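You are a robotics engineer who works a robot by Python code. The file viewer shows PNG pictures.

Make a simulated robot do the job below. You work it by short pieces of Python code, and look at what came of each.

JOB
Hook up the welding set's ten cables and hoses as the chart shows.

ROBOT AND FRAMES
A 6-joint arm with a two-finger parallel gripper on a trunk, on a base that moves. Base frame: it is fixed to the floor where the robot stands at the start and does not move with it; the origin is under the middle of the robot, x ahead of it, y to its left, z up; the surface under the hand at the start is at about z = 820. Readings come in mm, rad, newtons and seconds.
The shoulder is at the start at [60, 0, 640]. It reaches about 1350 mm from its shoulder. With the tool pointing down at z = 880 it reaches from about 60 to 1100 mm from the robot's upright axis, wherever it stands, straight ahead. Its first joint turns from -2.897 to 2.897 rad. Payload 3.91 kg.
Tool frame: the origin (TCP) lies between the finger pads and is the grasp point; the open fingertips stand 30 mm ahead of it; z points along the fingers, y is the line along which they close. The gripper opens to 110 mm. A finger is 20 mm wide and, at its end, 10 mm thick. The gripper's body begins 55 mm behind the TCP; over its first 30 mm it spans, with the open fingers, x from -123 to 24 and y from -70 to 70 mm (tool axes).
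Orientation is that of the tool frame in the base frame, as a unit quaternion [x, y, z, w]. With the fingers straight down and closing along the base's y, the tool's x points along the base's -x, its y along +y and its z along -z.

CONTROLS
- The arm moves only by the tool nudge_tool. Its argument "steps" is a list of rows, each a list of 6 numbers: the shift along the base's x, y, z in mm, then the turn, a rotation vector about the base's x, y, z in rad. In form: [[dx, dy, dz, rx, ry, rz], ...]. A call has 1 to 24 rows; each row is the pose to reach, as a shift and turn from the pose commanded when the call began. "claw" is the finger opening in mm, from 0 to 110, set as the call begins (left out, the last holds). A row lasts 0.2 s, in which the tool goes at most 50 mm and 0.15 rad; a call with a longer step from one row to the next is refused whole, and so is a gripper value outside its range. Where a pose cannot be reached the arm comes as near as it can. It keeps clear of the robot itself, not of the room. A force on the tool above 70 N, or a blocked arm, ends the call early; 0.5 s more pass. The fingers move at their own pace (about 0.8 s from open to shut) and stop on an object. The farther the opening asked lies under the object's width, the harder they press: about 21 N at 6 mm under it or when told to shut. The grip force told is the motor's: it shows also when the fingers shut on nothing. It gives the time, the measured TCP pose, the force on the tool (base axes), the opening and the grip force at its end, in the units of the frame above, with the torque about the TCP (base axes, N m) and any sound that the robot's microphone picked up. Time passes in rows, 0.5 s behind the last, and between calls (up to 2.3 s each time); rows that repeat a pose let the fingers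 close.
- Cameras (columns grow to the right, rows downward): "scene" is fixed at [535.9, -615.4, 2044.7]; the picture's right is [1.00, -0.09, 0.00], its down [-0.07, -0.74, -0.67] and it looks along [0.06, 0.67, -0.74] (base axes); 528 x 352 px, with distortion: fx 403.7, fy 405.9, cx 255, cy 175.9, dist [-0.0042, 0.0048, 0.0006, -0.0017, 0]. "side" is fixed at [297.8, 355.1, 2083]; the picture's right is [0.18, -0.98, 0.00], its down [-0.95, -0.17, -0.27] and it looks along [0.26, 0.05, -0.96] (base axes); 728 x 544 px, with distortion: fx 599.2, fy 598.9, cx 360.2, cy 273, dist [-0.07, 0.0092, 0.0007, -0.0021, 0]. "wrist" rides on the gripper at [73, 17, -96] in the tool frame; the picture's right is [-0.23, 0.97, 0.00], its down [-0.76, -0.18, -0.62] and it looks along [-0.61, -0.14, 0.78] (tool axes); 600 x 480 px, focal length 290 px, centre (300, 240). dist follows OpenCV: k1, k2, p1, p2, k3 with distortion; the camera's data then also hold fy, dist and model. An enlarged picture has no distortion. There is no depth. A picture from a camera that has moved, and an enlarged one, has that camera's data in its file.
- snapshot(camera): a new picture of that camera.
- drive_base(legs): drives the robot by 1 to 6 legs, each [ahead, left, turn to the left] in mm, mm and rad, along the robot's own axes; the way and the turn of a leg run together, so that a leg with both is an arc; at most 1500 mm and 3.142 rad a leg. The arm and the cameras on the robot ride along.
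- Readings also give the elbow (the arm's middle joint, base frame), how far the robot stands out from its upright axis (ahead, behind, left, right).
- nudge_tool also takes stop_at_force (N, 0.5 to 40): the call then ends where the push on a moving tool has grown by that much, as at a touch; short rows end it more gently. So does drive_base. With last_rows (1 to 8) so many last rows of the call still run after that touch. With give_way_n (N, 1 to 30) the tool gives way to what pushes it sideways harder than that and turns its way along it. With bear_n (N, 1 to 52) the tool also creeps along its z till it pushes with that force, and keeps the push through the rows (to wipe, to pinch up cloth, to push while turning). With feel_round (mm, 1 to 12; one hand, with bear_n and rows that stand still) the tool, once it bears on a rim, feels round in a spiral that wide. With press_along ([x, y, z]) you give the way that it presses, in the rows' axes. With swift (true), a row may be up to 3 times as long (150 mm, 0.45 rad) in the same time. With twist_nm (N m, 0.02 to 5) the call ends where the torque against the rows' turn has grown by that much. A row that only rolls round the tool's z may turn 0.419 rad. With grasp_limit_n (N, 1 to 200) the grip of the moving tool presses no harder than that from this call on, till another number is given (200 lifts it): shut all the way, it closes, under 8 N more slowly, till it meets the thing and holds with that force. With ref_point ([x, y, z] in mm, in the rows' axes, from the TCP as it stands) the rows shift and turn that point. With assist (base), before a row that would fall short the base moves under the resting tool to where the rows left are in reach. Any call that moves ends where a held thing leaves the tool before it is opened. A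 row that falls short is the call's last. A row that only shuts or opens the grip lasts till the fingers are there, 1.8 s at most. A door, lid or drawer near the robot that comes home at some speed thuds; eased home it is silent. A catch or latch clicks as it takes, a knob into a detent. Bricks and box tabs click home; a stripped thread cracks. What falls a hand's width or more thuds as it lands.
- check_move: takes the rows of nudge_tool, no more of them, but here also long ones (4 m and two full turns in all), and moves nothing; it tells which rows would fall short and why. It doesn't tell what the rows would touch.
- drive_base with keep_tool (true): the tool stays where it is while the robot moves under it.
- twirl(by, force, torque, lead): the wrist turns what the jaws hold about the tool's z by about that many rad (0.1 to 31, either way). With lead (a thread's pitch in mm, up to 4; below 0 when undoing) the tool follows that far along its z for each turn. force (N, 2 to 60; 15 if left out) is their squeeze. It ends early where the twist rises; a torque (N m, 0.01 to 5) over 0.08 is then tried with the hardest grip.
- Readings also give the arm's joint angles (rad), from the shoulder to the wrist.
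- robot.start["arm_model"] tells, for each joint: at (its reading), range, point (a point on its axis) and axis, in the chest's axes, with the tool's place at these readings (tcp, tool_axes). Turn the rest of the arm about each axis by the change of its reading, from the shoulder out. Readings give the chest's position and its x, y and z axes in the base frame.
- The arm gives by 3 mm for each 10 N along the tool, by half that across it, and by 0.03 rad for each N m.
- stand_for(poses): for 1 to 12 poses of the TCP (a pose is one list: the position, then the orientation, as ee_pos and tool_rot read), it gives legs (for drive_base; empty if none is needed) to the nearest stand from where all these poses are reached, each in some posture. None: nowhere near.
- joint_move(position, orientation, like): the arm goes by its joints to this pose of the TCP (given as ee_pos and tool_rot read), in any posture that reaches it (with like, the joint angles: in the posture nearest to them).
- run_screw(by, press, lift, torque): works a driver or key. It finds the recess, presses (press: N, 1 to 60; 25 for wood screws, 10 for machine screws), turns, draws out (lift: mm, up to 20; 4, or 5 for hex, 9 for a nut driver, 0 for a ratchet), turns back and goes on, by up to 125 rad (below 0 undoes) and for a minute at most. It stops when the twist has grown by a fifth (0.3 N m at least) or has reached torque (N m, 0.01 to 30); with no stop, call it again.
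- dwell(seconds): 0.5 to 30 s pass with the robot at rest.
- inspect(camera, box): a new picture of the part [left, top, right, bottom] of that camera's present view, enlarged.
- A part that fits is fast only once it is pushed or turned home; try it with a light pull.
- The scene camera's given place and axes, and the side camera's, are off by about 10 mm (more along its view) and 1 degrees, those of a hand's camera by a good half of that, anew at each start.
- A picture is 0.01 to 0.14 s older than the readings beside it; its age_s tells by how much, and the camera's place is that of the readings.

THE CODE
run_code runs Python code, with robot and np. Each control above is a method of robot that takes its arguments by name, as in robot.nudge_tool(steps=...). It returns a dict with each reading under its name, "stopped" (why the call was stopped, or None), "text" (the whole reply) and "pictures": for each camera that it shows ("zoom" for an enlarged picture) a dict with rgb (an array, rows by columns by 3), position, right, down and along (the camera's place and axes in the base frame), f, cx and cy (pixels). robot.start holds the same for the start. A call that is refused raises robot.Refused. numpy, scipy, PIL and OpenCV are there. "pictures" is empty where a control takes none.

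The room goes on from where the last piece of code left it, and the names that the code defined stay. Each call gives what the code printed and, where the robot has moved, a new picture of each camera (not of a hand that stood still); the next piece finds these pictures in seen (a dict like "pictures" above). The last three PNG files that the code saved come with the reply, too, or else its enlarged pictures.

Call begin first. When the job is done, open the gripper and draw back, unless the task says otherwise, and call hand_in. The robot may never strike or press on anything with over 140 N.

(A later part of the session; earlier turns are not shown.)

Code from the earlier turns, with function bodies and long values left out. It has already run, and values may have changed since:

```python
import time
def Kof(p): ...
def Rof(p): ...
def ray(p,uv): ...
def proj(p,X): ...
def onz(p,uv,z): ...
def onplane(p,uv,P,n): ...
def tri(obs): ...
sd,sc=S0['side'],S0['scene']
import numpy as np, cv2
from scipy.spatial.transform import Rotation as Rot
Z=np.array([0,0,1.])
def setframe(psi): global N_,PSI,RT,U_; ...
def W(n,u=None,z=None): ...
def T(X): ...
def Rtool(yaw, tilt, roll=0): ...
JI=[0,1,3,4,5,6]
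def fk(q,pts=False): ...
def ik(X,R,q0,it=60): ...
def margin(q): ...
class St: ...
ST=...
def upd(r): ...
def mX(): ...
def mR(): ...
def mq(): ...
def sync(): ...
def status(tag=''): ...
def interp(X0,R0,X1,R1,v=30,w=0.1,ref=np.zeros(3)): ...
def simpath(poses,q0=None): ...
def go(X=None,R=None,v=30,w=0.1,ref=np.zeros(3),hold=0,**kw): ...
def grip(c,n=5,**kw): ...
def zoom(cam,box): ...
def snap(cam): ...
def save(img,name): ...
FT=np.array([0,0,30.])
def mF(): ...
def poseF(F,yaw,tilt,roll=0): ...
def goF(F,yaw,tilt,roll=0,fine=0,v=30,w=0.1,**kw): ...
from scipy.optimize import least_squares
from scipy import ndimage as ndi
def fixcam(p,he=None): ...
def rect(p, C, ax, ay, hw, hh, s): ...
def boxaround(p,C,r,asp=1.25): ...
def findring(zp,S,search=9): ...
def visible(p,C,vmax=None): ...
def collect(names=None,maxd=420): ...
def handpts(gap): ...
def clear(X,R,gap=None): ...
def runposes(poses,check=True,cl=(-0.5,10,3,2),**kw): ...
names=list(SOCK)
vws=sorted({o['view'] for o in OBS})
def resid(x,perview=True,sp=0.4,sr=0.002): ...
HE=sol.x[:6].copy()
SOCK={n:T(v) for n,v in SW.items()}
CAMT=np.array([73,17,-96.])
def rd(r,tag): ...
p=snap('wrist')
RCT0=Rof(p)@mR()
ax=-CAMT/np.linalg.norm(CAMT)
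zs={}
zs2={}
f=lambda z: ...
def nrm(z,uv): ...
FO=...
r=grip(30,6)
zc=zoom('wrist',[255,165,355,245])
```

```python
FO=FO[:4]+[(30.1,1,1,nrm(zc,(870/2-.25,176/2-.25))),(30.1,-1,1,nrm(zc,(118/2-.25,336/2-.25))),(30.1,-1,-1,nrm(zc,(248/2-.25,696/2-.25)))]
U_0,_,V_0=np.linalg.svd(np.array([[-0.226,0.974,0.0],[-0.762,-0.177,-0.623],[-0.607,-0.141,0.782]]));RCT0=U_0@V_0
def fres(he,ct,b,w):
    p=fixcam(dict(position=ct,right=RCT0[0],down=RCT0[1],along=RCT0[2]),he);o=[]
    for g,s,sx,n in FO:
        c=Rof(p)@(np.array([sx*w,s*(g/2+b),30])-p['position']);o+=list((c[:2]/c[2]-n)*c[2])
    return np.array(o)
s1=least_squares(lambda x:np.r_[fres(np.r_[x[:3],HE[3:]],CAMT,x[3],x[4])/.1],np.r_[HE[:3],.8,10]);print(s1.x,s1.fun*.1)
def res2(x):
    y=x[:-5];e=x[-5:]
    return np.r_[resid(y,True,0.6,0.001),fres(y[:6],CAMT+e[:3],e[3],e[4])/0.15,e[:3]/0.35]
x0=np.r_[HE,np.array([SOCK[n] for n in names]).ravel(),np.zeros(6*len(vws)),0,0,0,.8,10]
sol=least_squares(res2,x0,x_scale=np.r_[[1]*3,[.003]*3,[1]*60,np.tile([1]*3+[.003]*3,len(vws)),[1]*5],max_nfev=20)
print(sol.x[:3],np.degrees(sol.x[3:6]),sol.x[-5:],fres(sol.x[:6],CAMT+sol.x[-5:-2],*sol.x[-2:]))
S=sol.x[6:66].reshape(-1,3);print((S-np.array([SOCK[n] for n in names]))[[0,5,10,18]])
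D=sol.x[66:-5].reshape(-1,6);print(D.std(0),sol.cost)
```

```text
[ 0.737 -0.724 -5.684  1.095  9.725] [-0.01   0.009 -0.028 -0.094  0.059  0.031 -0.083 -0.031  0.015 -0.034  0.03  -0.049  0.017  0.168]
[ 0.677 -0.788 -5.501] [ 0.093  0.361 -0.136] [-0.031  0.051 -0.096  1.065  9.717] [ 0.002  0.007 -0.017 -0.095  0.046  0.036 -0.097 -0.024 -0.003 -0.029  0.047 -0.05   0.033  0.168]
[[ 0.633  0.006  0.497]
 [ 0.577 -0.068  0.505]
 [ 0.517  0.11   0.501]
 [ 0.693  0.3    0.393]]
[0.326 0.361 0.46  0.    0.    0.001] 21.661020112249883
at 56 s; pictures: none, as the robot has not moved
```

```python
HE=sol.x[:6].copy();PN=823.8;TZ=820.3
for n,s in zip(names,S): SOCK[n]=np.array([PN,s[1],870.3 if s[2]<900 else 945.3])
lib5=r'''
if not hasattr(ST,'var'): ST.var=0.4
def meas(r=None):
    r=ST.r if r is None else r
    X=np.array(r['ee_pos'],float);p=r.get('pictures',{}).get('wrist')
    if p is not None: X=(X+np.array(p['position'])-mR()@CAMT)/2
    return X
def sync(): ST.X=meas();ST.R=mR();ST.var=0.25
def filt(dist):
    ST.var+=min(0.3,dist*0.0012)
    k=ST.var/(ST.var+0.25);e=meas()-ST.X
    if np.linalg.norm(e)>3.5: print('big pose error',T(e).round(1))
    ST.X=ST.X+k*e;ST.var*=1-k
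    ST.R=Rot.from_rotvec(0.4*Rot.from_matrix(mR()@ST.R.T).as_rotvec()).as_matrix()@ST.R
def cF(): return T(ST.X+ST.R@FT)
def goF(F,yaw,tilt,roll=0,v=30,w=0.1,hold=2,free=True,**kw):
    X,R=poseF(F,yaw,tilt,roll);d=np.linalg.norm(X-ST.X)+200*Rot.from_matrix(R@ST.R.T).magnitude()
    r=go(X,R,v=v,w=w,ref=FT,hold=hold,**kw)
    if free and not r['stopped']: filt(d)
    if r['stopped']: status('!!')
    return r
def wcam(z):
    # wrist picture placed at the tracked tool pose
    q=dict(z);q['position']=ST.X+ST.R@CAMT;q['right'],q['down'],q['along']=RCT0@ST.R.T
    return fixcam(q)
def tcam(z):
    # wrist picture in tool coordinates
    q=dict(z);q['position']=CAMT;q['right'],q['down'],q['along']=RCT0
    return fixcam(q)
if 'SHE' not in globals(): SHE=np.zeros(6)
def grid(im,c,hw,hh,s,step=50,lab=True):
    im=np.ascontiguousarray(im);ov=im.copy()
    for u in np.arange(np.ceil((c[1]-hw)/step)*step,c[1]+hw,step):
        x=int(round((c[1]+hw-u)*s-.5));cv2.line(ov,(x,0),(x,im.shape[0]),(255,255,255),1)
    for n in np.arange(np.ceil((c[0]-hh)/step)*step,c[0]+hh,step):
        y=int(round((c[0]+hh-n)*s-.5));cv2.line(ov,(0,y),(im.shape[1],y),(255,255,255),1)
    im=cv2.addWeighted(ov,.18,im,.82,0)
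    for u in np.arange(np.ceil((c[1]-hw)/step)*step,c[1]+hw,step):
        x=int(round((c[1]+hw-u)*s));cv2.putText(im,'%d'%u,(x-14,im.shape[0]-4),0,.4,(0,255,255),1,cv2.LINE_AA)
    for n in np.arange(np.ceil((c[0]-hh)/step)*step,c[0]+hh,step):
        y=int(round((c[0]+hh-n)*s));cv2.putText(im,'%d'%n,(1,y+4),0,.4,(0,255,255),1,cv2.LINE_AA)
    return im
def sidemap(u0=-530,u1=780,n0=340,n1=900,s=1.1,z=None,tiles=3,name='map.png',step=50):
    z=TZ+8 if z is None else z
    p=fixcam(sd,SHE);out=[];ed=np.linspace(u1,u0,tiles+1);c=((n0+n1)/2,(u0+u1)/2)
    hw,hh=(u1-u0)/2,(n1-n0)/2;full=None
    for a,b in zip(ed[:-1],ed[1:]):
        uv=proj(p,np.array([W(n,u,z) for n in(n0,n1) for u in(a,b)]))
        bx=[max(0,uv[:,0].min()-3),max(0,uv[:,1].min()-3),min(728,uv[:,0].max()+3),min(544,uv[:,1].max()+3)]
        zp=fixcam(zoom('side',bx),SHE);im=rect(zp,W(c[0],c[1],z),-U_,-N_,hw,hh,s)
        if full is None: full=im
        else: x=int((u1-a)*s);full[:,x:]=im[:,x:]
    global LASTMAP;LASTMAP=full.copy()
    full=grid(full,c,hw,hh,s,step)
    if name: save(full,name)
    return full
'''
open('/workdir/lib5.py','w').write(lib5);exec(lib5)
sync()
r=goF([560,-330,1050],-10,30,v=40);status()
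SO=[]
for nm,Sx in SOCK.items():
    p=fixcam(sd,SHE);b=boxaround(p,W(Sx),60,728/544);z0=zoom('side',b);zp=fixcam(z0,SHE)
    if not SO:
        pass
    SO.append((nm,z0))
ims=[rect(fixcam(z0,SHE),W(SOCK[nm]),-U_,-Z,50,50,1.5) for nm,z0 in SO]
save(np.vstack([np.hstack(ims[:10]),np.hstack(ims[10:])]),'rings.png')
```

```text
t 57.6 T [ 544.7 -328.3 1074.4] err [-0.2 -0.3 -0.5] [-0.04 -0.08  0.03] F [-0.5 -0.1 -0.8] M [ 0.03 -0.03 -0.01] gap 30.2 0.1 q [ 0.21 -0.19  1.81  0.26  1.06 -0.54]
at 58 s; pictures: scene, wrist, side, rings.png
```

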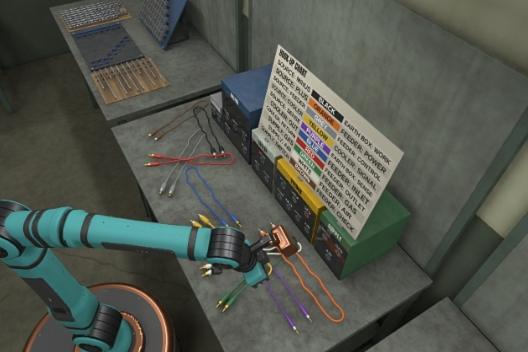

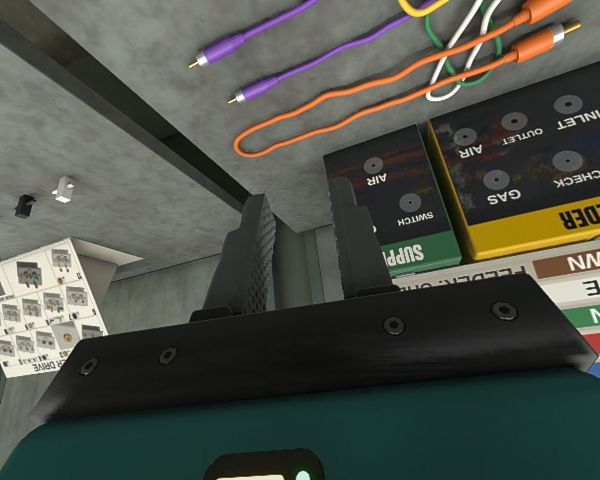

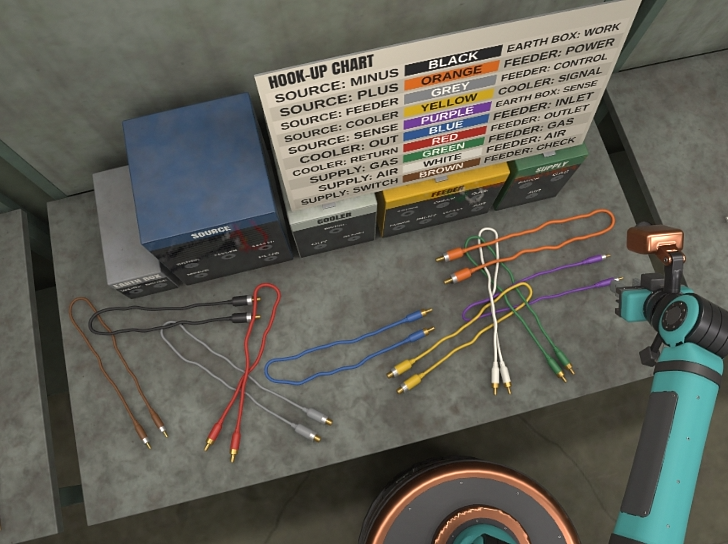

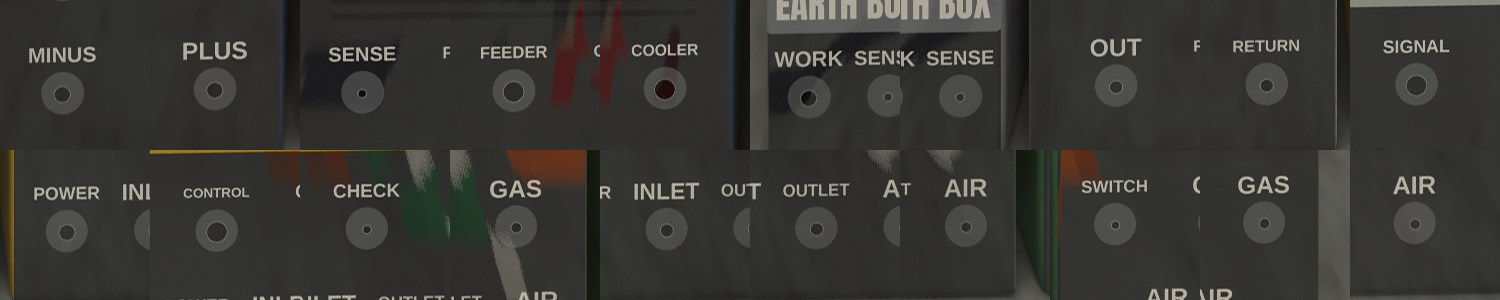

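```python
SOB=[]
for nm,z0 in SO:
    zp=fixcam(z0,np.zeros(6));g=SOCK[nm]+[0,7,-8]
    P,rad,ql,im=findring(zp,g,8.9)
    P,rad,ql,im=findring(zp,T(P),3)
    if ql>0.5: SOB.append((z0,proj(zp,P)[0],W(SOCK[nm])))
    print(nm,(T(P)-SOCK[nm]).round(1),round(rad,2),ql)
def sres(x):
    o=[]
    for z0,uv,C in SOB:
        p=fixcam(z0,x);o+=list((proj(p,C)[0]-uv)/p['f']*1300/0.2)
    return np.r_[o,x[:3]/[8,8,14],x[3:]/0.015]
s2=least_squares(sres,np.zeros(6),x_scale=[1,1,1,.001,.001,.001],loss='soft_l1');SHE=s2.x;print(SHE,(s2.fun[:-6]*.2).std())
sidemap();
```

```text
sMINUS [ -0.    8.2 -12.2] 14.22 0.9444444444444444
sPLUS [ 0.   6.6 -9.3] 14.18 0.9444444444444444
sSENSE [  0.    8.2 -11.5] 14.24 0.9555555555555556
sFEEDER [  0.    7.4 -10.4] 14.2 0.9888888888888889
sCOOLER [ 0.   6.6 -8.8] 14.17 0.9666666666666667
eWORK [  0.   10.5 -14.8] 14.25 0.9222222222222223
eSENSE [  0.    9.6 -14. ] 14.26 0.9444444444444444
cOUT [ 0.   5.8 -7.1] 14.12 0.9444444444444444
cRETURN [ 0.   5.5 -6.1] 14.13 0.9555555555555556
cSIGNAL [ 0.   5.6 -6.2] 14.12 0.9666666666666667
fPOWER [ 0.   5.5 -4.1] 14.02 0.9111111111111111
fCONTROL [ 0.   5.5 -3.8] 14.07 0.9888888888888889
fCHECK [ 0.   5.4 -2.3] 14.03 0.9666666666666667
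fGAS [ 0.   5.9 -1. ] 13.98 0.8333333333333334
fINLET [ 0.   5.6 -2.7] 14.04 0.9222222222222223
fOUTLET [ 0.   5.7 -2. ] 14.09 0.9444444444444444
fAIR [ 0.   6.  -0.5] 14.0 0.9111111111111111
uSWITCH [0.  6.6 0.6] 13.98 0.9777777777777777
uGAS [0.  7.3 1.7] 13.96 0.9666666666666667
uAIR [0.  6.9 1.4] 13.97 0.9111111111111111
[ 1.892 -3.178 -0.046  0.    -0.002 -0.006] 0.05180461917168377
at 58 s; pictures: map.png
```

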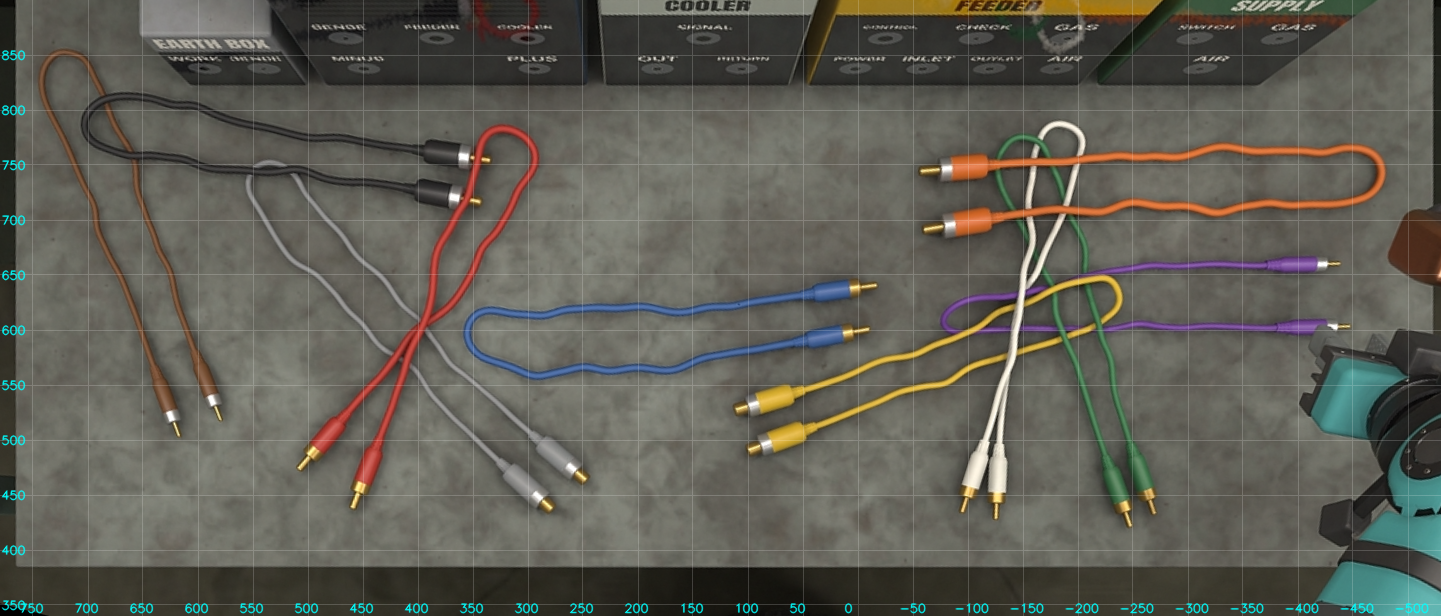

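```python
PL0=dict(brown1=((504,617),(550,632)),brown2=((518,579),(563,596)),red1=((474,507),(507,477)),red2=((438,459),(480,444)),grey1=((437,278),(462,310)),grey2=((463,247),(488,279)),black1=((755,335),(761,378)),black2=((716,343),(724,387)),blue1=((641,-17),(635,27)),blue2=((601,-10),(594,33)),yellow1=((528,112),(538,73)),yellow2=((491,100),(504,62)),orange1=((745,-57),(749,-102)),orange2=((691,-59),(698,-104)),white1=((434,-95),(478,-109)),white2=((428,-126),(472,-127)),green1=((421,-248),(465,-231)),green2=((433,-269),(478,-254)),purple1=((660,-438),(659,-396)),purple2=((603,-447),(603,-405)))
ims=[]
for nm in 'brown1 red2 grey1 black1 blue1 yellow1 orange1 white2 green1 purple1'.split():
    t,b=np.array(PL0[nm],float);d=(t-b)/np.linalg.norm(t-b);D=W(d[0],d[1],0);C=W(*(t-d*40),TZ+9)
    zp=fixcam(zoom('side',boxaround(fixcam(sd,SHE),C,60,728/544)),SHE)
    im=np.ascontiguousarray(rect(zp,C,D,np.cross(D,Z),50,16,6))
    for k in range(0,101,5):cv2.line(im,(k*6,0),(k*6,10 if k%10==0 else 5),(0,255,255),1)
    cv2.putText(im,nm,(5,185),0,.5,(255,255,255));ims.append(im)
save(np.hstack([np.vstack(ims[:5]),np.vstack(ims[5:])]),'plugs.png')
```

```text
at 58 s; pictures: plugs.png
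```

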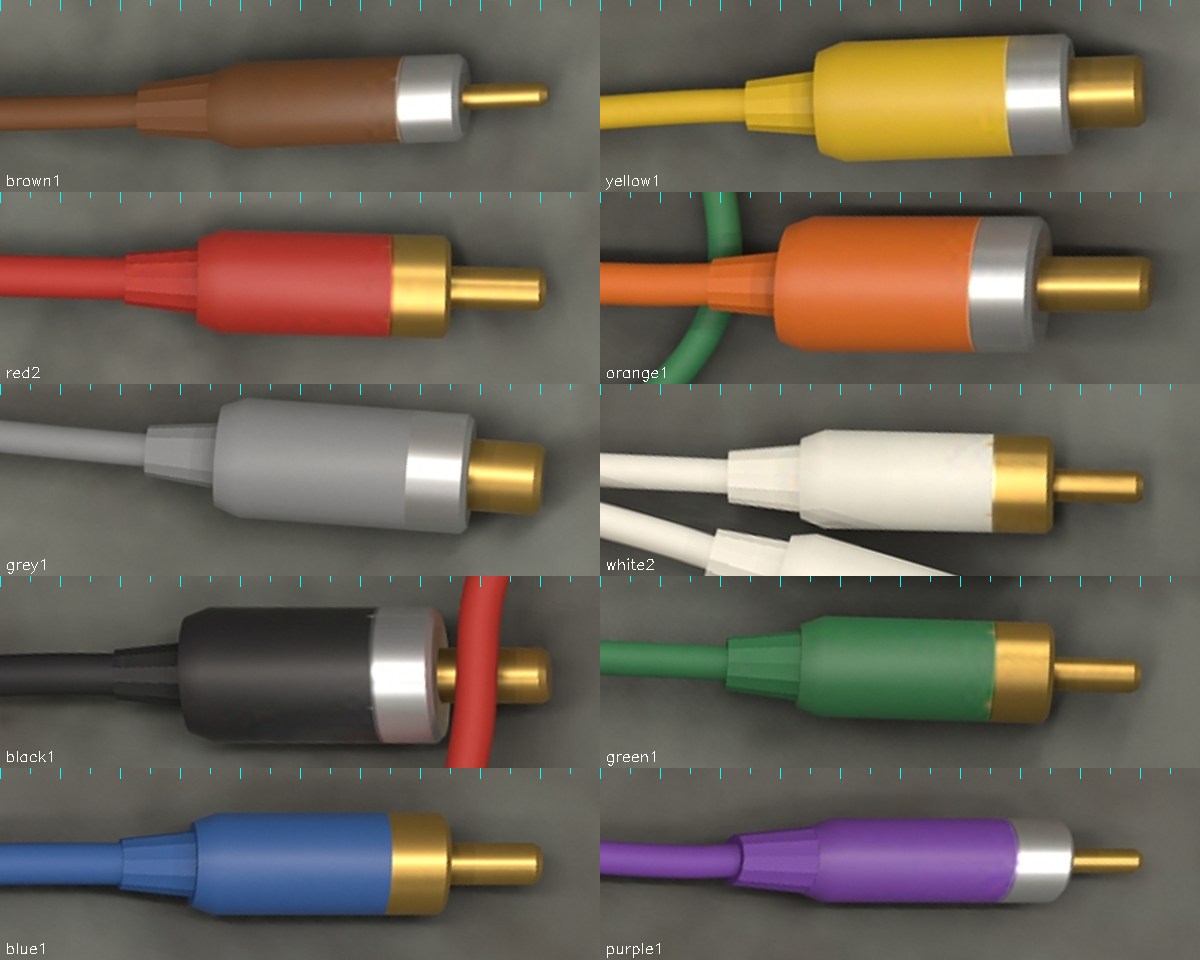

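```python
lib6=r'''
from scipy.optimize import minimize
DIM=dict(brown=(7,2,14),purple=(7,2,14),red=(8.5,3.5,16),blue=(8.5,3.5,16),white=(8,2.75,15),green=(8,2.75,15),grey=(10,6,12),yellow=(10,6,12),black=(11,4.5,18),orange=(11,4.5,18))
def col(nm): return nm.rstrip('12')
def pj(p,X):
    c=(X-p['position'])@Rof(p).T
    return np.c_[p['f']*c[:,0]/c[:,2]+p['cx'],p['f']*c[:,1]/c[:,2]+p['cy']]-.5
def outline(o,P,d,c):
    # edge points and tangents of a plug with collar front P, axis d, seen from o
    r,rp,L=DIM[c];w=o-P;w=w-(w@d)*d;D=np.linalg.norm(w);e1=w/D;e2=np.cross(d,e1);X=[];Tn=[]
    for rr,ss in((r,np.arange(-36,-1,2.)),(rp,np.arange(3,L-1,1.5))):
        ca=min(rr/D,.99);sa=np.sqrt(1-ca*ca)
        for sg in(-1,1):
            X.append(P+ss[:,None]*d+rr*(ca*e1+sg*sa*e2));Tn.append(np.tile(d,(len(ss),1)))
    for rr,s,th in((r,-10,np.linspace(-1.1,1.1,10)),(r-.6,0,np.linspace(-1.1,1.1,10)),(rp-.7,L,np.linspace(-1,1,5)),(r-1.5,-42,np.r_[-1.3,-1.1,-.9,.9,1.1,1.3])):
        X.append(P+s*d+rr*(np.outer(np.cos(th),e1)+np.outer(np.sin(th),e2)));Tn.append(np.outer(-np.sin(th),e1)+np.outer(np.cos(th),e2))
    return np.vstack(X),np.vstack(Tn)
def grads(z,sig):
    g=np.sqrt(z['rgb'].astype(np.float32)+8)
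    return [np.dstack([ndi.gaussian_filter(g[...,k],sig,order=o) for k in range(3)])*sig for o in((0,1),(1,0))]
def escore(z,G,X,Tn):
    uv=pj(z,X);t=pj(z,X+.1*Tn)-uv;t/=np.linalg.norm(t,axis=1)[:,None]+1e-9
    m=uv.astype(np.float32)[None]
    gx=cv2.remap(G[0],m[...,0],m[...,1],cv2.INTER_LINEAR)[0];gy=cv2.remap(G[1],m[...,0],m[...,1],cv2.INTER_LINEAR)[0]
    a=np.linalg.norm(gx*t[:,1:]-gy*t[:,:1],axis=1);b=np.linalg.norm(gx*t[:,:1]+gy*t[:,1:],axis=1)
    return np.mean(np.tanh(np.maximum(a-b,0)/1.2))
def dirof(yaw,pitch=0):
    a,b=np.radians([yaw,pitch]);return W(np.cos(a)*np.cos(b),np.sin(a)*np.cos(b),np.sin(b))
PLG={}
def fitplug(nm,tip,back,cam='side',rng=6,arng=12,dz=0,z=None):
    c=col(nm);r,rp,L=DIM[c];t=np.array(tip,float);d=t-back;yaw=np.degrees(np.arctan2(d[1],d[0]));d/=np.linalg.norm(d)
    m=t-d*(L+15);zz=TZ+r+dz;C=W(m[0],m[1],zz)
    if z is None:
        if cam=='side': z=fixcam(zoom('side',boxaround(fixcam(sd,SHE),C,62,728/544)),SHE)
        else:
            b=boxaround(wcam(snap('wrist')),C,55);z=wcam(zoom('wrist',np.clip(b,0,[600,480,600,480])))
    pxmm=z['f']/np.linalg.norm(C-z['position'])
    def sc_(x,G):
        D=dirof(x[2]);return escore(z,G,*outline(z['position'],W(x[0],x[1],zz)+15*D,D,c))
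    G=grads(z,1.0*pxmm);cand=[]
    for a in np.arange(-rng,rng+.1,2):
        for b in np.arange(-rng,rng+.1,2):
            for y in np.arange(-arng,arng+.1,4): x=np.array([m[0]+a,m[1]+b,yaw+y]);cand.append((sc_(x,G),x))
    cand.sort(key=lambda a:-a[0]);G2=grads(z,.45*pxmm);best=None
    for s,x in cand[:4]:
        for g in(G,G2):
            o=minimize(lambda x:-sc_(x,g),x,method='Nelder-Mead',options=dict(initial_simplex=x+np.r_[np.zeros((1,3)),np.diag([.8,.8,2])],xatol=.03,fatol=1e-4));x=o.x
        if best is None or o.fun<best.fun:best=o
    x=best.x;D=dirof(x[2]);P=W(x[0],x[1],zz)+15*D
    PLG[nm]=dict(P=T(P),yaw=(x[2]+180)%360-180,score=-best.fun)
    zi=dict(z);im=z['rgb'].copy()
    for q in pj(z,outline(z['position'],P,D,c)[0]):cv2.circle(im,(int(round(q[0])),int(round(q[1]))),1,(0,255,0) if c!='green' else (255,0,0),-1)
    zi['rgb']=im;im=np.ascontiguousarray(rect(zi,P-18*D,D,np.cross(D,Z),50,30,3));cv2.putText(im,nm,(3,12),0,.45,(255,255,255))
    print(nm,T(P).round(1),round(PLG[nm]['yaw'],1),round(-best.fun,2))
    return im
'''
open('/workdir/lib6.py','w').write(lib6);exec(lib6)
t0=time.time()
ims=[fitplug(n,*PL0[n]) for n in PL0]
save(np.vstack([np.hstack(ims[i:i+4]) for i in range(0,20,4)]),'plugs.png');print(time.time()-t0)
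```

```text
brown1 [516.  621.7 827.3] -159.7 0.53
brown2 [530.4 584.2 827.3] -159.0 0.54
red1 [485.3 498.2 828.8] 139.4 0.64
red2 [452.4 453.9 828.8] 158.9 0.61
grey1 [444.7 286.5 830.3] -132.3 0.62
grey2 [470.8 255.9 830.3] -130.6 0.57
black1 [756.1 350.9 831.3] -98.0 0.56
black2 [719.  359.2 831.3] -100.5 0.55
blue1 [638.9  -1.  828.8] -82.3 0.65
blue2 [598.5   5.3 828.8] -79.8 0.63
yellow1 [530.3 101.  830.3] 106.4 0.77
yellow2 [494.3  89.6 830.3] 109.9 0.78
orange1 [745.2 -72.6 831.3] 94.9 0.71
orange2 [693.5 -75.6 831.3] 99.3 0.7
white1 [447.7 -98.7 828.3] 161.7 0.73
white2 [ 442.5 -125.8  828.3] 177.3 0.72
green1 [ 435.  -242.7  828.3] -160.6 0.54
green2 [ 446.3 -264.7  828.3] -161.2 0.49
purple1 [ 660.7 -424.7  827.3] -88.5 0.59
purple2 [ 603.7 -433.7  827.3] -88.7 0.44
44.601062536239624
at 58 s; pictures: plugs.png
```

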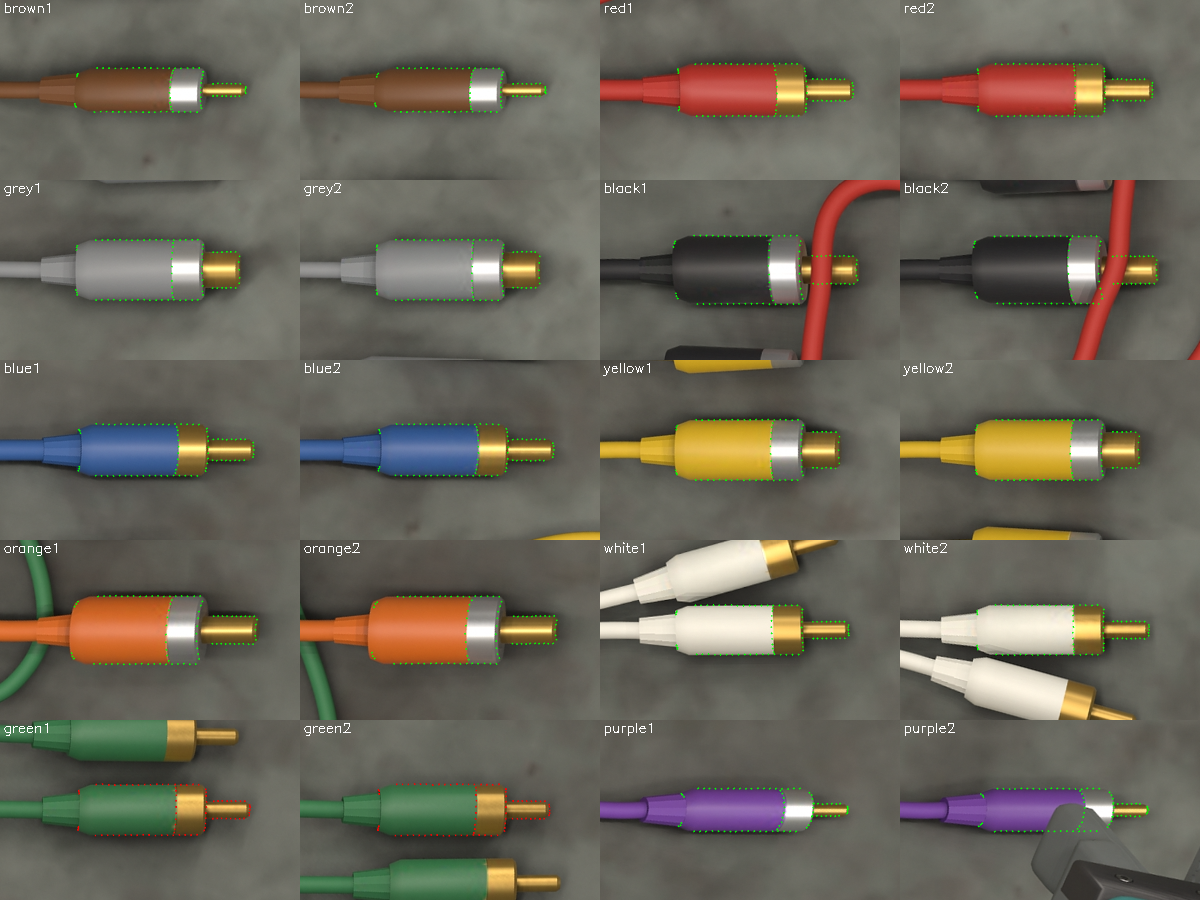

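```python
lib7=r'''
A0=52.;SC=-29.
def graspF(nm,tilt=A0,s=SC,h=1.2,yaw=None):
    g=PLG[nm];y=g['yaw'] if yaw is None else yaw;d=T(dirof(g['yaw']));f=T(dirof(y));a=np.radians(tilt)
    F=g['P']+s*d+f*10*np.cos(a)*np.sign(tilt);F[2]=TZ+h+10*abs(np.sin(a));return F
def plan(*targets):
    q=mq();X0,R0=ST.X,ST.R
    for v in targets:
        X,R=poseF(*v);P=interp(X0,R0,X,R,ref=FT);mm,dq,Q=simpath(P,q);q=Q[-1];X0,R0=X,R
        c=np.array([clear(*p) for p in P]).min(0)
        print(np.round(v[0]),np.round(v[1:]),'margin %.2f dq %.2f'%(mm,dq),q[JI].round(2),'minJ6 %.2f'%np.abs(Q[:,5]).min(),c.round())
'''
open('/workdir/lib7.py','w').write(lib7);exec(lib7)
F=graspF('blue2');y=PLG['blue2']['yaw'];print(F)
plan((F+[0,0,130],y,20),(F+[0,0,60],y,A0),(F,y,A0))
goF(F+[0,0,130],y,20,v=40,claw=30);status()
g=PLG['blue2'];d=T(dirof(g['yaw']))
im=fitplug('blue2',(g['P']+16*d)[:2],(g['P']-30*d)[:2],cam='wrist');
g=PLG['blue1'];d=T(dirof(g['yaw']))
im2=fitplug('blue1',(g['P']+16*d)[:2],(g['P']-30*d)[:2],cam='wrist');save(np.hstack([im,im2]),'plugs.png')
```

```text
[594.416  27.792 829.38 ]
[594.  28. 959.] [-80.  20.] margin 0.59 dq 0.19 [-0.67 -0.09  1.84 -0.35  1.42  1.7 ] minJ6 1.02 [136. 211. 199. 162.]
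[594.  28. 889.] [-80.  52.] margin 0.53 dq 0.09 [-0.86  0.    2.02 -0.87  1.48  2.08] minJ6 1.42 [ 61.  82. 200. 163.]
[594.  28. 829.] [-80.  52.] margin 0.47 dq 0.04 [-0.86  0.05  2.09 -0.88  1.41  2.17] minJ6 1.41 [  1.  22. 203. 170.]
 t 61.3 T [593.8  36.8 989. ] err [ 0.4 -0.4  0.5] [-0.17 -0.04 -0.02] F [0.1 0.4 0.2] M [-0.01  0.   -0.01] gap 30.2 0.2 q [-0.67 -0.09  1.84 -0.36  1.42  1.7 ] 
blue2 [598.7   6.5 828.8] -79.7 0.56
blue1 [639.4   0.1 828.8] -82.3 0.59
at 61 s; pictures: scene, wrist, side, plugs.png
```

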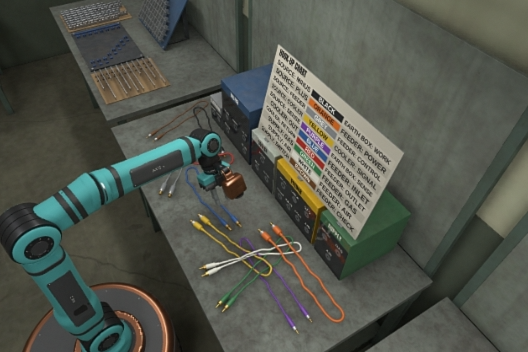

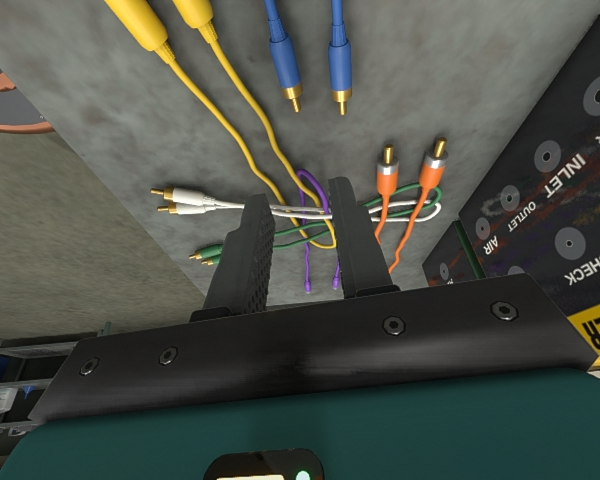

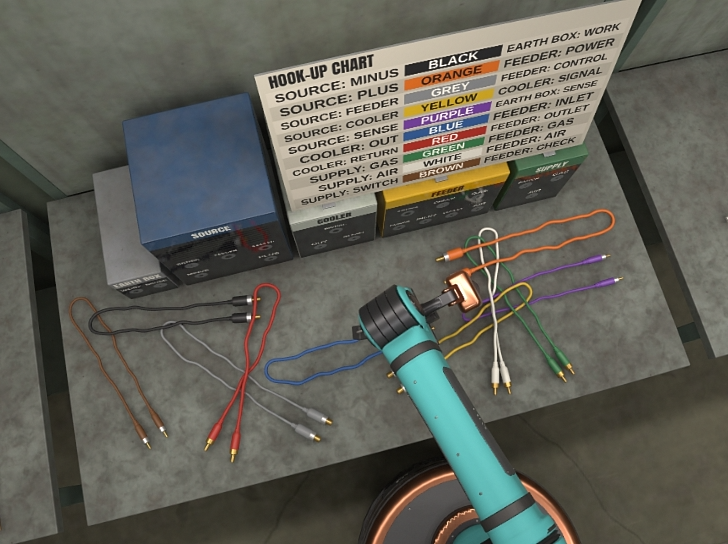

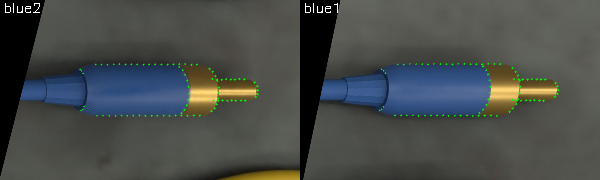

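```python
F=graspF('blue2');y=PLG['blue2']['yaw']
goF(F+[0,0,50],y,A0,v=30);status()
goF(F+[0,0,6],y,A0,v=12,hold=3);status();print(cF())
r=go(ST.X-Z*9,v=1.0,stop_at_force=3,cl=(-5,10,3,2));status();print(r['text']);print(cF(),clear(ST.X,ST.R))
```

```text
t 62.9 T [589.   52.1 896. ] err [-0.5 -0.  -0.7] [-0.11 -0.04 -0.06] F [-0.5  0.7  0.4] M [ 0.01 -0.    0.  ] gap 30.2 0.1 q [-0.86  0.    2.04 -0.88  1.47  2.1 ] 
 t 64.4 T [591.   52.2 854.3] err [0.3 0.  0.2] [-0.15  0.01 -0.09] F [-0.1 -0.4  0.4] M [-0.03 -0.01  0.05] gap 30.2 0.0 q [-0.86  0.04  2.09 -0.88  1.42  2.16] 
[594.836  28.934 835.623]
 t 67.0 T [591.1  51.9 846.3] err [0. 0. 0.] [0. 0. 0.] F [ 1.2 -0.8  1.9] M [-0.07  0.04  0.02] gap 30.6 0.0 q [-0.86  0.04  2.1  -0.89  1.41  2.17] STOP:stopped in row 9: the force on the tool changed by as much as was asked; the commanded pose now lies on the row's line, as far along as the tool got
clock: 67.0
ee_pos: [517.8, 289.8, 846.3]
tool_rot: [0.419, 0.794, -0.206, 0.389]
wrist_force: [1.4, -0.3, 1.9]
moment: [-0.08, 0.01, 0.02]
finger_gap: 30.6
gripper_force: 0.0
joint angles: [-0.86, 0.042, 0.0, 2.098, -0.887, 1.408, 2.175]
elbow: [105.6, 57.9, 1229.4]
joints allow a turn about the tool's z of: [0.698, -5.061]
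robot x, y, heading: [0.7, 0.3, -0.004]
stands out: [572.0, 305.0, 486.0, 305.0]
chest position: [61.3, 0.7, 639.5]
chest axes: [[1.0, 0.0, -0.0024], [0.0, 1.0, -0.0015], [0.0024, 0.0015, 1.0]]
stopped in row 9: the force on the tool changed by as much as was asked; the commanded pose now lies on the row's line, as far along as the tool got
[595.251  28.499 827.928] (np.float64(-0.30626514122468507), np.float64(19.92735412911577), np.float64(201.48115795023728), np.float64(168.76502385194124))
at 67 s; pictures: scene, wrist, side
```

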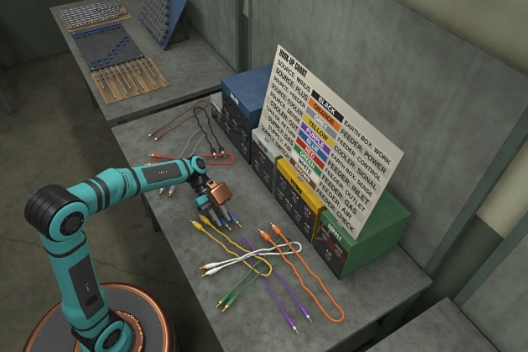

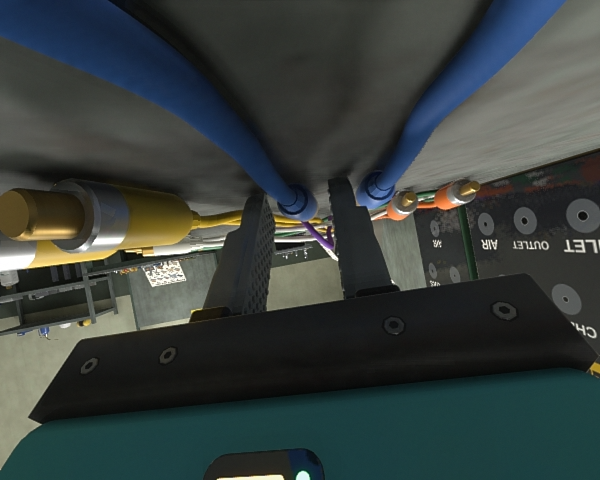

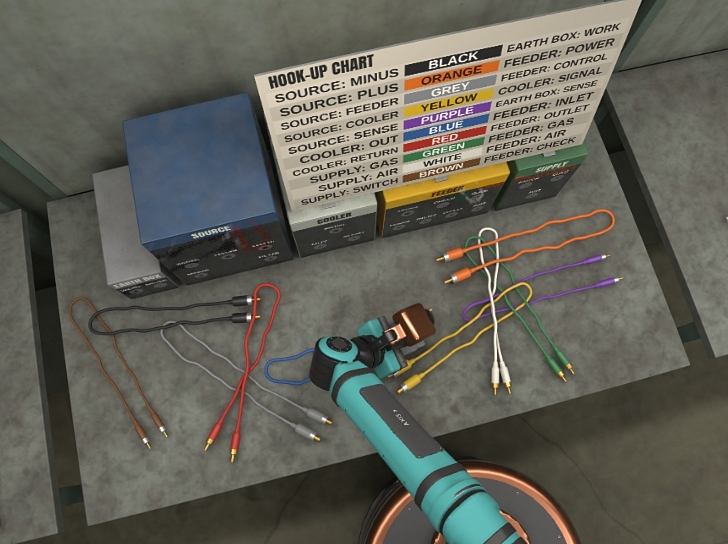

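```python
go(ST.X+Z*1.3,hold=1);status()
r=grip(0,6);status()
BOXH=[265,165,335,235]
zA=zoom('wrist',[255,165,345,237])
goF(cF()+[0,0,50],y,A0,v=12);status()
zB=zoom('wrist',[255,165,345,237])
f=lambda z:np.clip(z['rgb'].astype(float)*1.5,0,255)
save(np.hstack([f(zA),f(zB)]),'hold.png')
```

```text
t 67.8 T [591.4  52.3 847.4] err [ 0.3  0.4 -0.2] [0. 0. 0.] F [-0.1  0.1  0.2] M [-0.01  0.    0.  ] gap 30.5 0.1 q [-0.86  0.04  2.1  -0.88  1.41  2.17] 
 t 69.4 T [591.3  52.3 847.5] err [ 0.2  0.5 -0.1] [-0.1   0.05  0.25] F [ 0.2 -0.5  2.3] M [-0.08 -0.03 -0.01] gap 15.7 21.1 q [-0.86  0.04  2.1  -0.89  1.41  2.17] 
 t 71.2 T [589.7  51.4 897.6] err [-0.6 -0.2 -0. ] [ 0.06 -0.06  0.03] F [ 0.5 -0.2 -0.1] M [ 0.01 -0.    0.  ] gap 15.7 21.1 q [-0.86  0.    2.04 -0.87  1.47  2.1 ]
at 71 s; pictures: scene, wrist, side, hold.png
```

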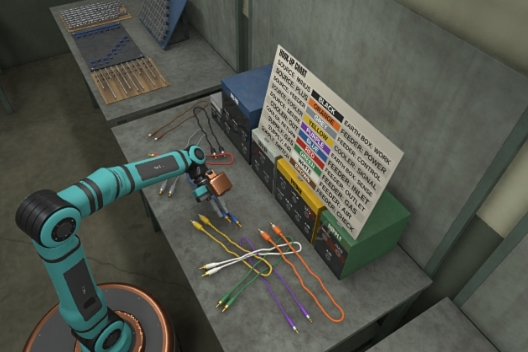

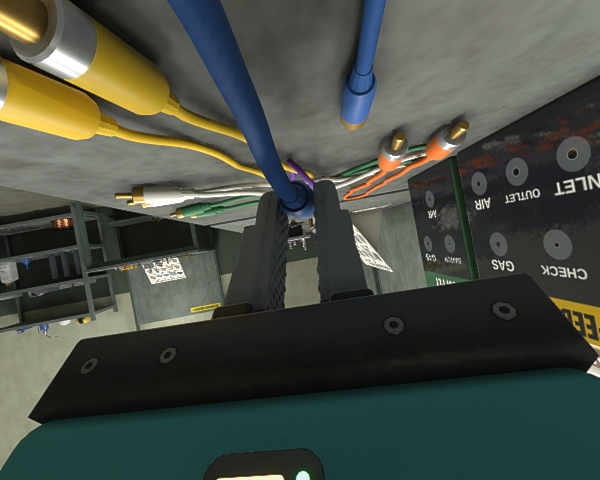

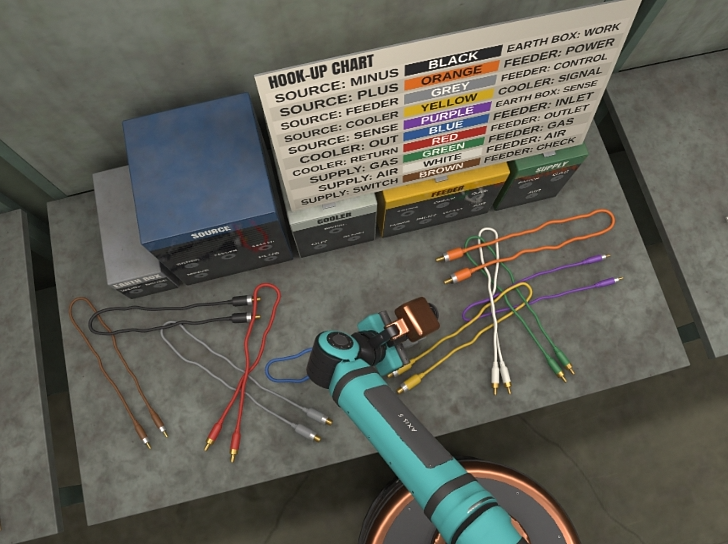

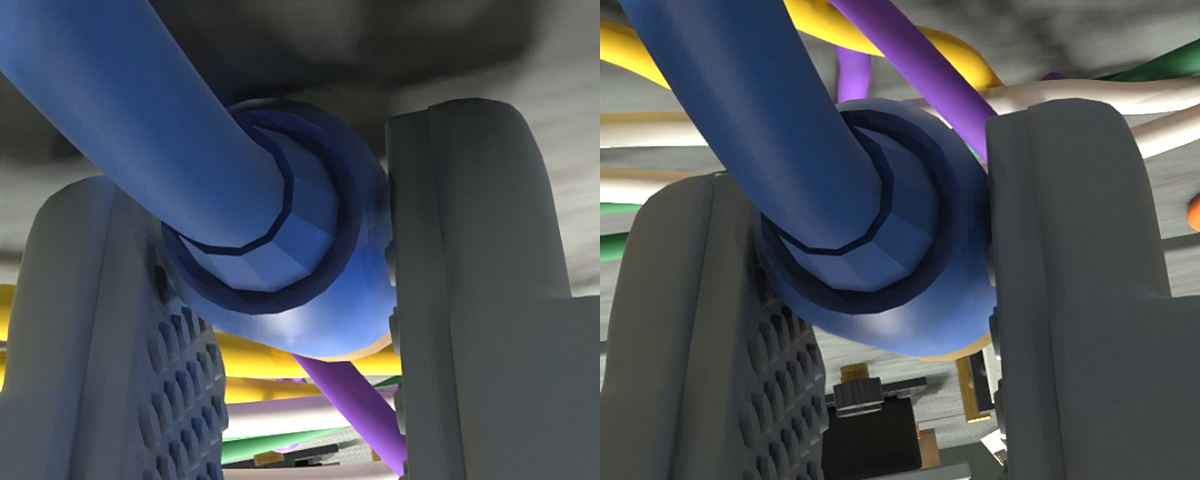

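```python
lib8=r'''
def nomhold(c,tilt=A0,s=SC,h=1.2):
    a=np.radians(tilt);d=np.array([-np.cos(a),0,np.sin(a)]);up=np.array([-np.sin(a),0,-np.cos(a)])
    return np.array([10,0,30.])+up*(DIM[c][0]-h)-s*d,d,up
def holdpose(c,x):
    # x: up shift, pitch(deg, + tip up), side shift, yaw(deg), axial shift; about the pad contact
    P,d,up=nomhold(c);yv=np.array([0,1.,0]);G=P+SC*d+up*x[0]+yv*x[2]
    D=d+up*np.tan(np.radians(x[1]))+yv*np.tan(np.radians(x[3]));D/=np.linalg.norm(D)
    return G+(x[4]-SC)*D,D
RB=0.8
def holdline(o,P,d,c):
    r,rp,L=DIM[c];yv=np.array([0,1.,0]);up=np.cross(d,yv);up/=np.linalg.norm(up);yv=np.cross(up,d)
    w=o-P;al=np.arctan2(w@yv,w@up);X=[];Tn=[]
    for rr,s,th in((r*RB,-42,np.radians(np.arange(-100,150,5))),(r,-1.0,np.radians(np.arange(-30,66,3))),(r,-38,np.radians(np.arange(125,200,5)))):
        X.append(P+s*d+rr*(np.outer(np.cos(th),up)+np.outer(np.sin(th),yv)));Tn.append(np.outer(-np.sin(th),up)+np.outer(np.cos(th),yv))
    D=np.hypot(w@yv,w@up);th=al-np.arccos(min(.99,r/D));ss=np.arange(-24,-2,2.)
    X.append(P+ss[:,None]*d+r*(np.cos(th)*up+np.sin(th)*yv));Tn.append(np.tile(d,(len(ss),1)))
    return np.vstack(X),np.vstack(Tn)
def drawhold(z,c,x,gain=1.5):
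    im=np.clip(z['rgb'].astype(float)*gain,0,255).astype(np.uint8)
    for q in pj(z,holdline(z['position'],*holdpose(c,x),c)[0]):cv2.circle(im,(int(round(q[0])),int(round(q[1]))),1,(0,255,0) if c!='green' else (255,0,0),-1)
    return im
'''
open('/workdir/lib8.py','w').write(lib8);exec(lib8)
print(np.cross(nomhold('blue')[1],[0,1,0]),nomhold('blue'))
save(np.hstack([drawhold(tcam(z),'blue',np.zeros(5)) for z in (zA,zB)]),'hold.png')
```

```text
[-0.788  0.    -0.616] (array([-13.607,   0.   ,  48.358]), array([-0.616,  0.   ,  0.788]), array([-0.788,  0.   , -0.616]))
at 71 s; pictures: hold.png
```

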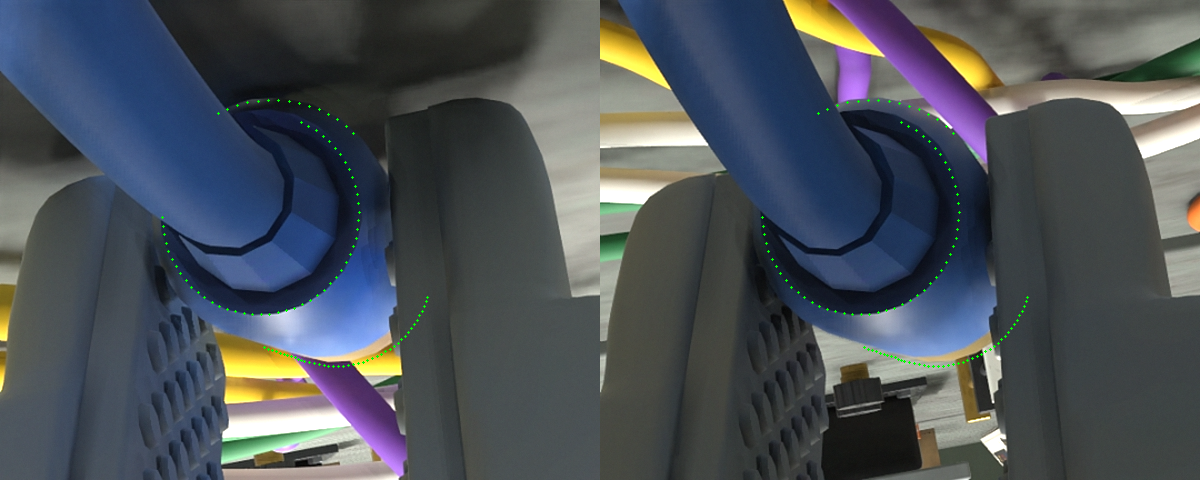

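```python
lib9=r'''
def holdline(o,P,d,c):
    r,rp,L=DIM[c];yv=np.array([0,1.,0]);up=np.cross(d,yv);up/=np.linalg.norm(up);yv=np.cross(up,d)
    w=o-P;al=np.arctan2(w@yv,w@up);X=[];Tn=[]
    for rr,s,th in((r*RB,-42,np.radians(np.arange(-80,140,6))),(r-.3,-1.0,np.radians(np.arange(-24,40,2))),(r,-38,np.radians(np.arange(125,200,6)))):
        X.append(P+s*d+rr*(np.outer(np.cos(th),up)+np.outer(np.sin(th),yv)));Tn.append(np.outer(-np.sin(th),up)+np.outer(np.cos(th),yv))
    D=np.hypot(w@yv,w@up);th=al-np.arccos(min(.99,r/D));ss=np.arange(-30,-2,2.)
    X.append(P+ss[:,None]*d+r*(np.cos(th)*up+np.sin(th)*yv));Tn.append(np.tile(d,(len(ss),1)))
    return np.vstack(X),np.vstack(Tn)
HB=[252,160,352,240]
def fithold(c,z=None,x0=None,wide=True):
    z=tcam(zoom('wrist',HB) if z is None else z);x0=np.zeros(5) if x0 is None else np.array(x0,float)
    def f(x,G): return -escore(z,G,*holdline(z['position'],*holdpose(c,np.r_[x,x0[4]]),c))+0.01*(x[2]/0.5)**2+0.01*(x[3]/1.0)**2
    G1=[2*g for g in grads(z,3.5)];G2=[2*g for g in grads(z,1.6)]
    cand=[(f(np.array([x0[0]+a,x0[1]+b,0,0]),G1),x0[0]+a,x0[1]+b) for a in np.arange(-2.4,2.5,.3) for b in np.arange(-8,8.1,.8)]
    cand.sort();best=None
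    for s,a,b in cand[:3]:
        x=np.array([a,b,0,0.])
        for G in(G1,G2):
            o=minimize(f,x,args=(G,),method='Nelder-Mead',options=dict(initial_simplex=x+np.r_[np.zeros((1,4)),np.diag([.2,.5,.2,.4])],xatol=.01,fatol=1e-4));x=o.x
        if best is None or o.fun<best.fun:best=o
    x=np.r_[best.x,x0[4]];ST.hold=x;ST.c=c
    print('hold',c,x.round(2),'score %.2f'%-best.fun)
    return drawhold(z,c,x)
USED=globals().get('USED',{})
def locate(target,nmax=4,apply=True,excl=()):
    p0=snap('wrist');p=wcam(p0);ob=[]
    for nm in sorted(SOCK,key=lambda n:np.linalg.norm(SOCK[n]-SOCK[target])):
        C=W(SOCK[nm])
        if nm in USED or nm in excl or not visible(p,C) or np.linalg.norm(SOCK[nm]-SOCK[target])>190:continue
        zp=wcam(zoom('wrist',np.clip(boxaround(p,C,27),0,[600,480,600,480])))
        P,rad,ql,im=findring(zp,SOCK[nm],4)
        if ql>0.5 and abs(rad-14)<.3: ob.append((nm,T(P),ql))
        if len(ob)>=nmax:break
    if not ob: print('no rings');return None
    o=T(p['position'])
    def f(t):
        e=[]
        for nm,P,ql in ob:
            v=P-o;Q=o+t+v*(PN-o[0]-t[0])/v[0];e+=list((Q-SOCK[nm])[1:]/(0.06+0.001*np.linalg.norm(SOCK[nm]-SOCK[target]))*ql**2)
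        return np.r_[e,t[0]/0.6,t[1:]/3]
    s=least_squares(f,np.zeros(3),loss='soft_l1');t=s.x
    print('locate',t.round(2),[(n,round(q,2),(P-SOCK[n])[1:].round(2).tolist()) for n,P,q in ob])
    if apply: ST.X=ST.X+W(t);ST.var=0.02
    return t
def pin():
    P,d=holdpose(ST.c,ST.hold);L=DIM[ST.c][2]
    return T(ST.X+ST.R@(P+L*d)),T(ST.R@d)
def pinpose(tip,roll=0,yaw=0,pitch=0):
    # tool pose that puts the pin tip at tip (table frame), axis into the panel
    P,d=holdpose(ST.c,ST.hold);L=DIM[ST.c][2];R=Rtool(yaw,A0,roll);a=R@d;b=dirof(yaw,pitch)
    R=Rot.from_rotvec(np.cross(a,b)).as_matrix()@R
    return W(tip)-R@(P+L*d),R
def gopin(tip,v=20,hold=2,roll=0,free=True,yaw=0,pitch=0,**kw):
    X,R=pinpose(tip,roll,yaw,pitch);d=np.linalg.norm(X-ST.X);r=go(X,R,v=v,ref=FT,hold=hold,**kw)
    if r['stopped']: status('!!')
    elif free and d>5: filt(d)
    return r
'''
open('/workdir/lib9.py','w').write(lib9);exec(lib9)
a=fithold('blue',zA);b=fithold('blue',zB)
plan(([640,0,920],-50,A0),([720,-50,900],0,A0))
goF([640,0,920],-50,A0,v=20,hold=0);status()
goF([720,-50,900],0,A0,v=20);status()
c=fithold('blue')
save(np.hstack([b,c]),'hold.png')
```

```text
hold blue [-0.12 -0.18  0.07  0.06  0.  ] score 0.71
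hold blue [-0.25 -1.03 -0.15 -0.98  0.  ] score 0.70
[640   0 920] [-50.  52.] margin 0.47 dq 0.08 [-0.77 -0.12  2.09 -1.01  1.06  1.69] minJ6 1.06 [ 58.  79. 166. 146.]
[720 -50 900] [ 0. 52.] margin 0.41 dq 0.56 [-0.37 -0.14  2.14  0.18  0.23 -0.21] minJ6 0.23 [72. 93. 98. 90.]
 t 72.9 T [624.2  17.7 937.8] err [-0.3 -0.2 -0.3] [ 0.11 -0.06  0.02] F [ 0.2  0.8 -0.1] M [-0.05 -0.01  0.02] gap 15.7 21.1 q [-0.77 -0.13  2.09 -1.01  1.06  1.7 ] 
 t 75.8 T [696.8 -51.3 917.6] err [ 0.2 -0.5 -0.3] [-0.11  0.13  0.13] F [0.3 0.3 0.2] M [ 0.05 -0.    0.  ] gap 15.7 21.2 q [-0.37 -0.14  2.14  0.19  0.24 -0.22] 
hold blue [-0.49 -0.94 -0.14 -1.73  0.  ] score 0.66
at 76 s; pictures: scene, wrist, side, hold.png
```

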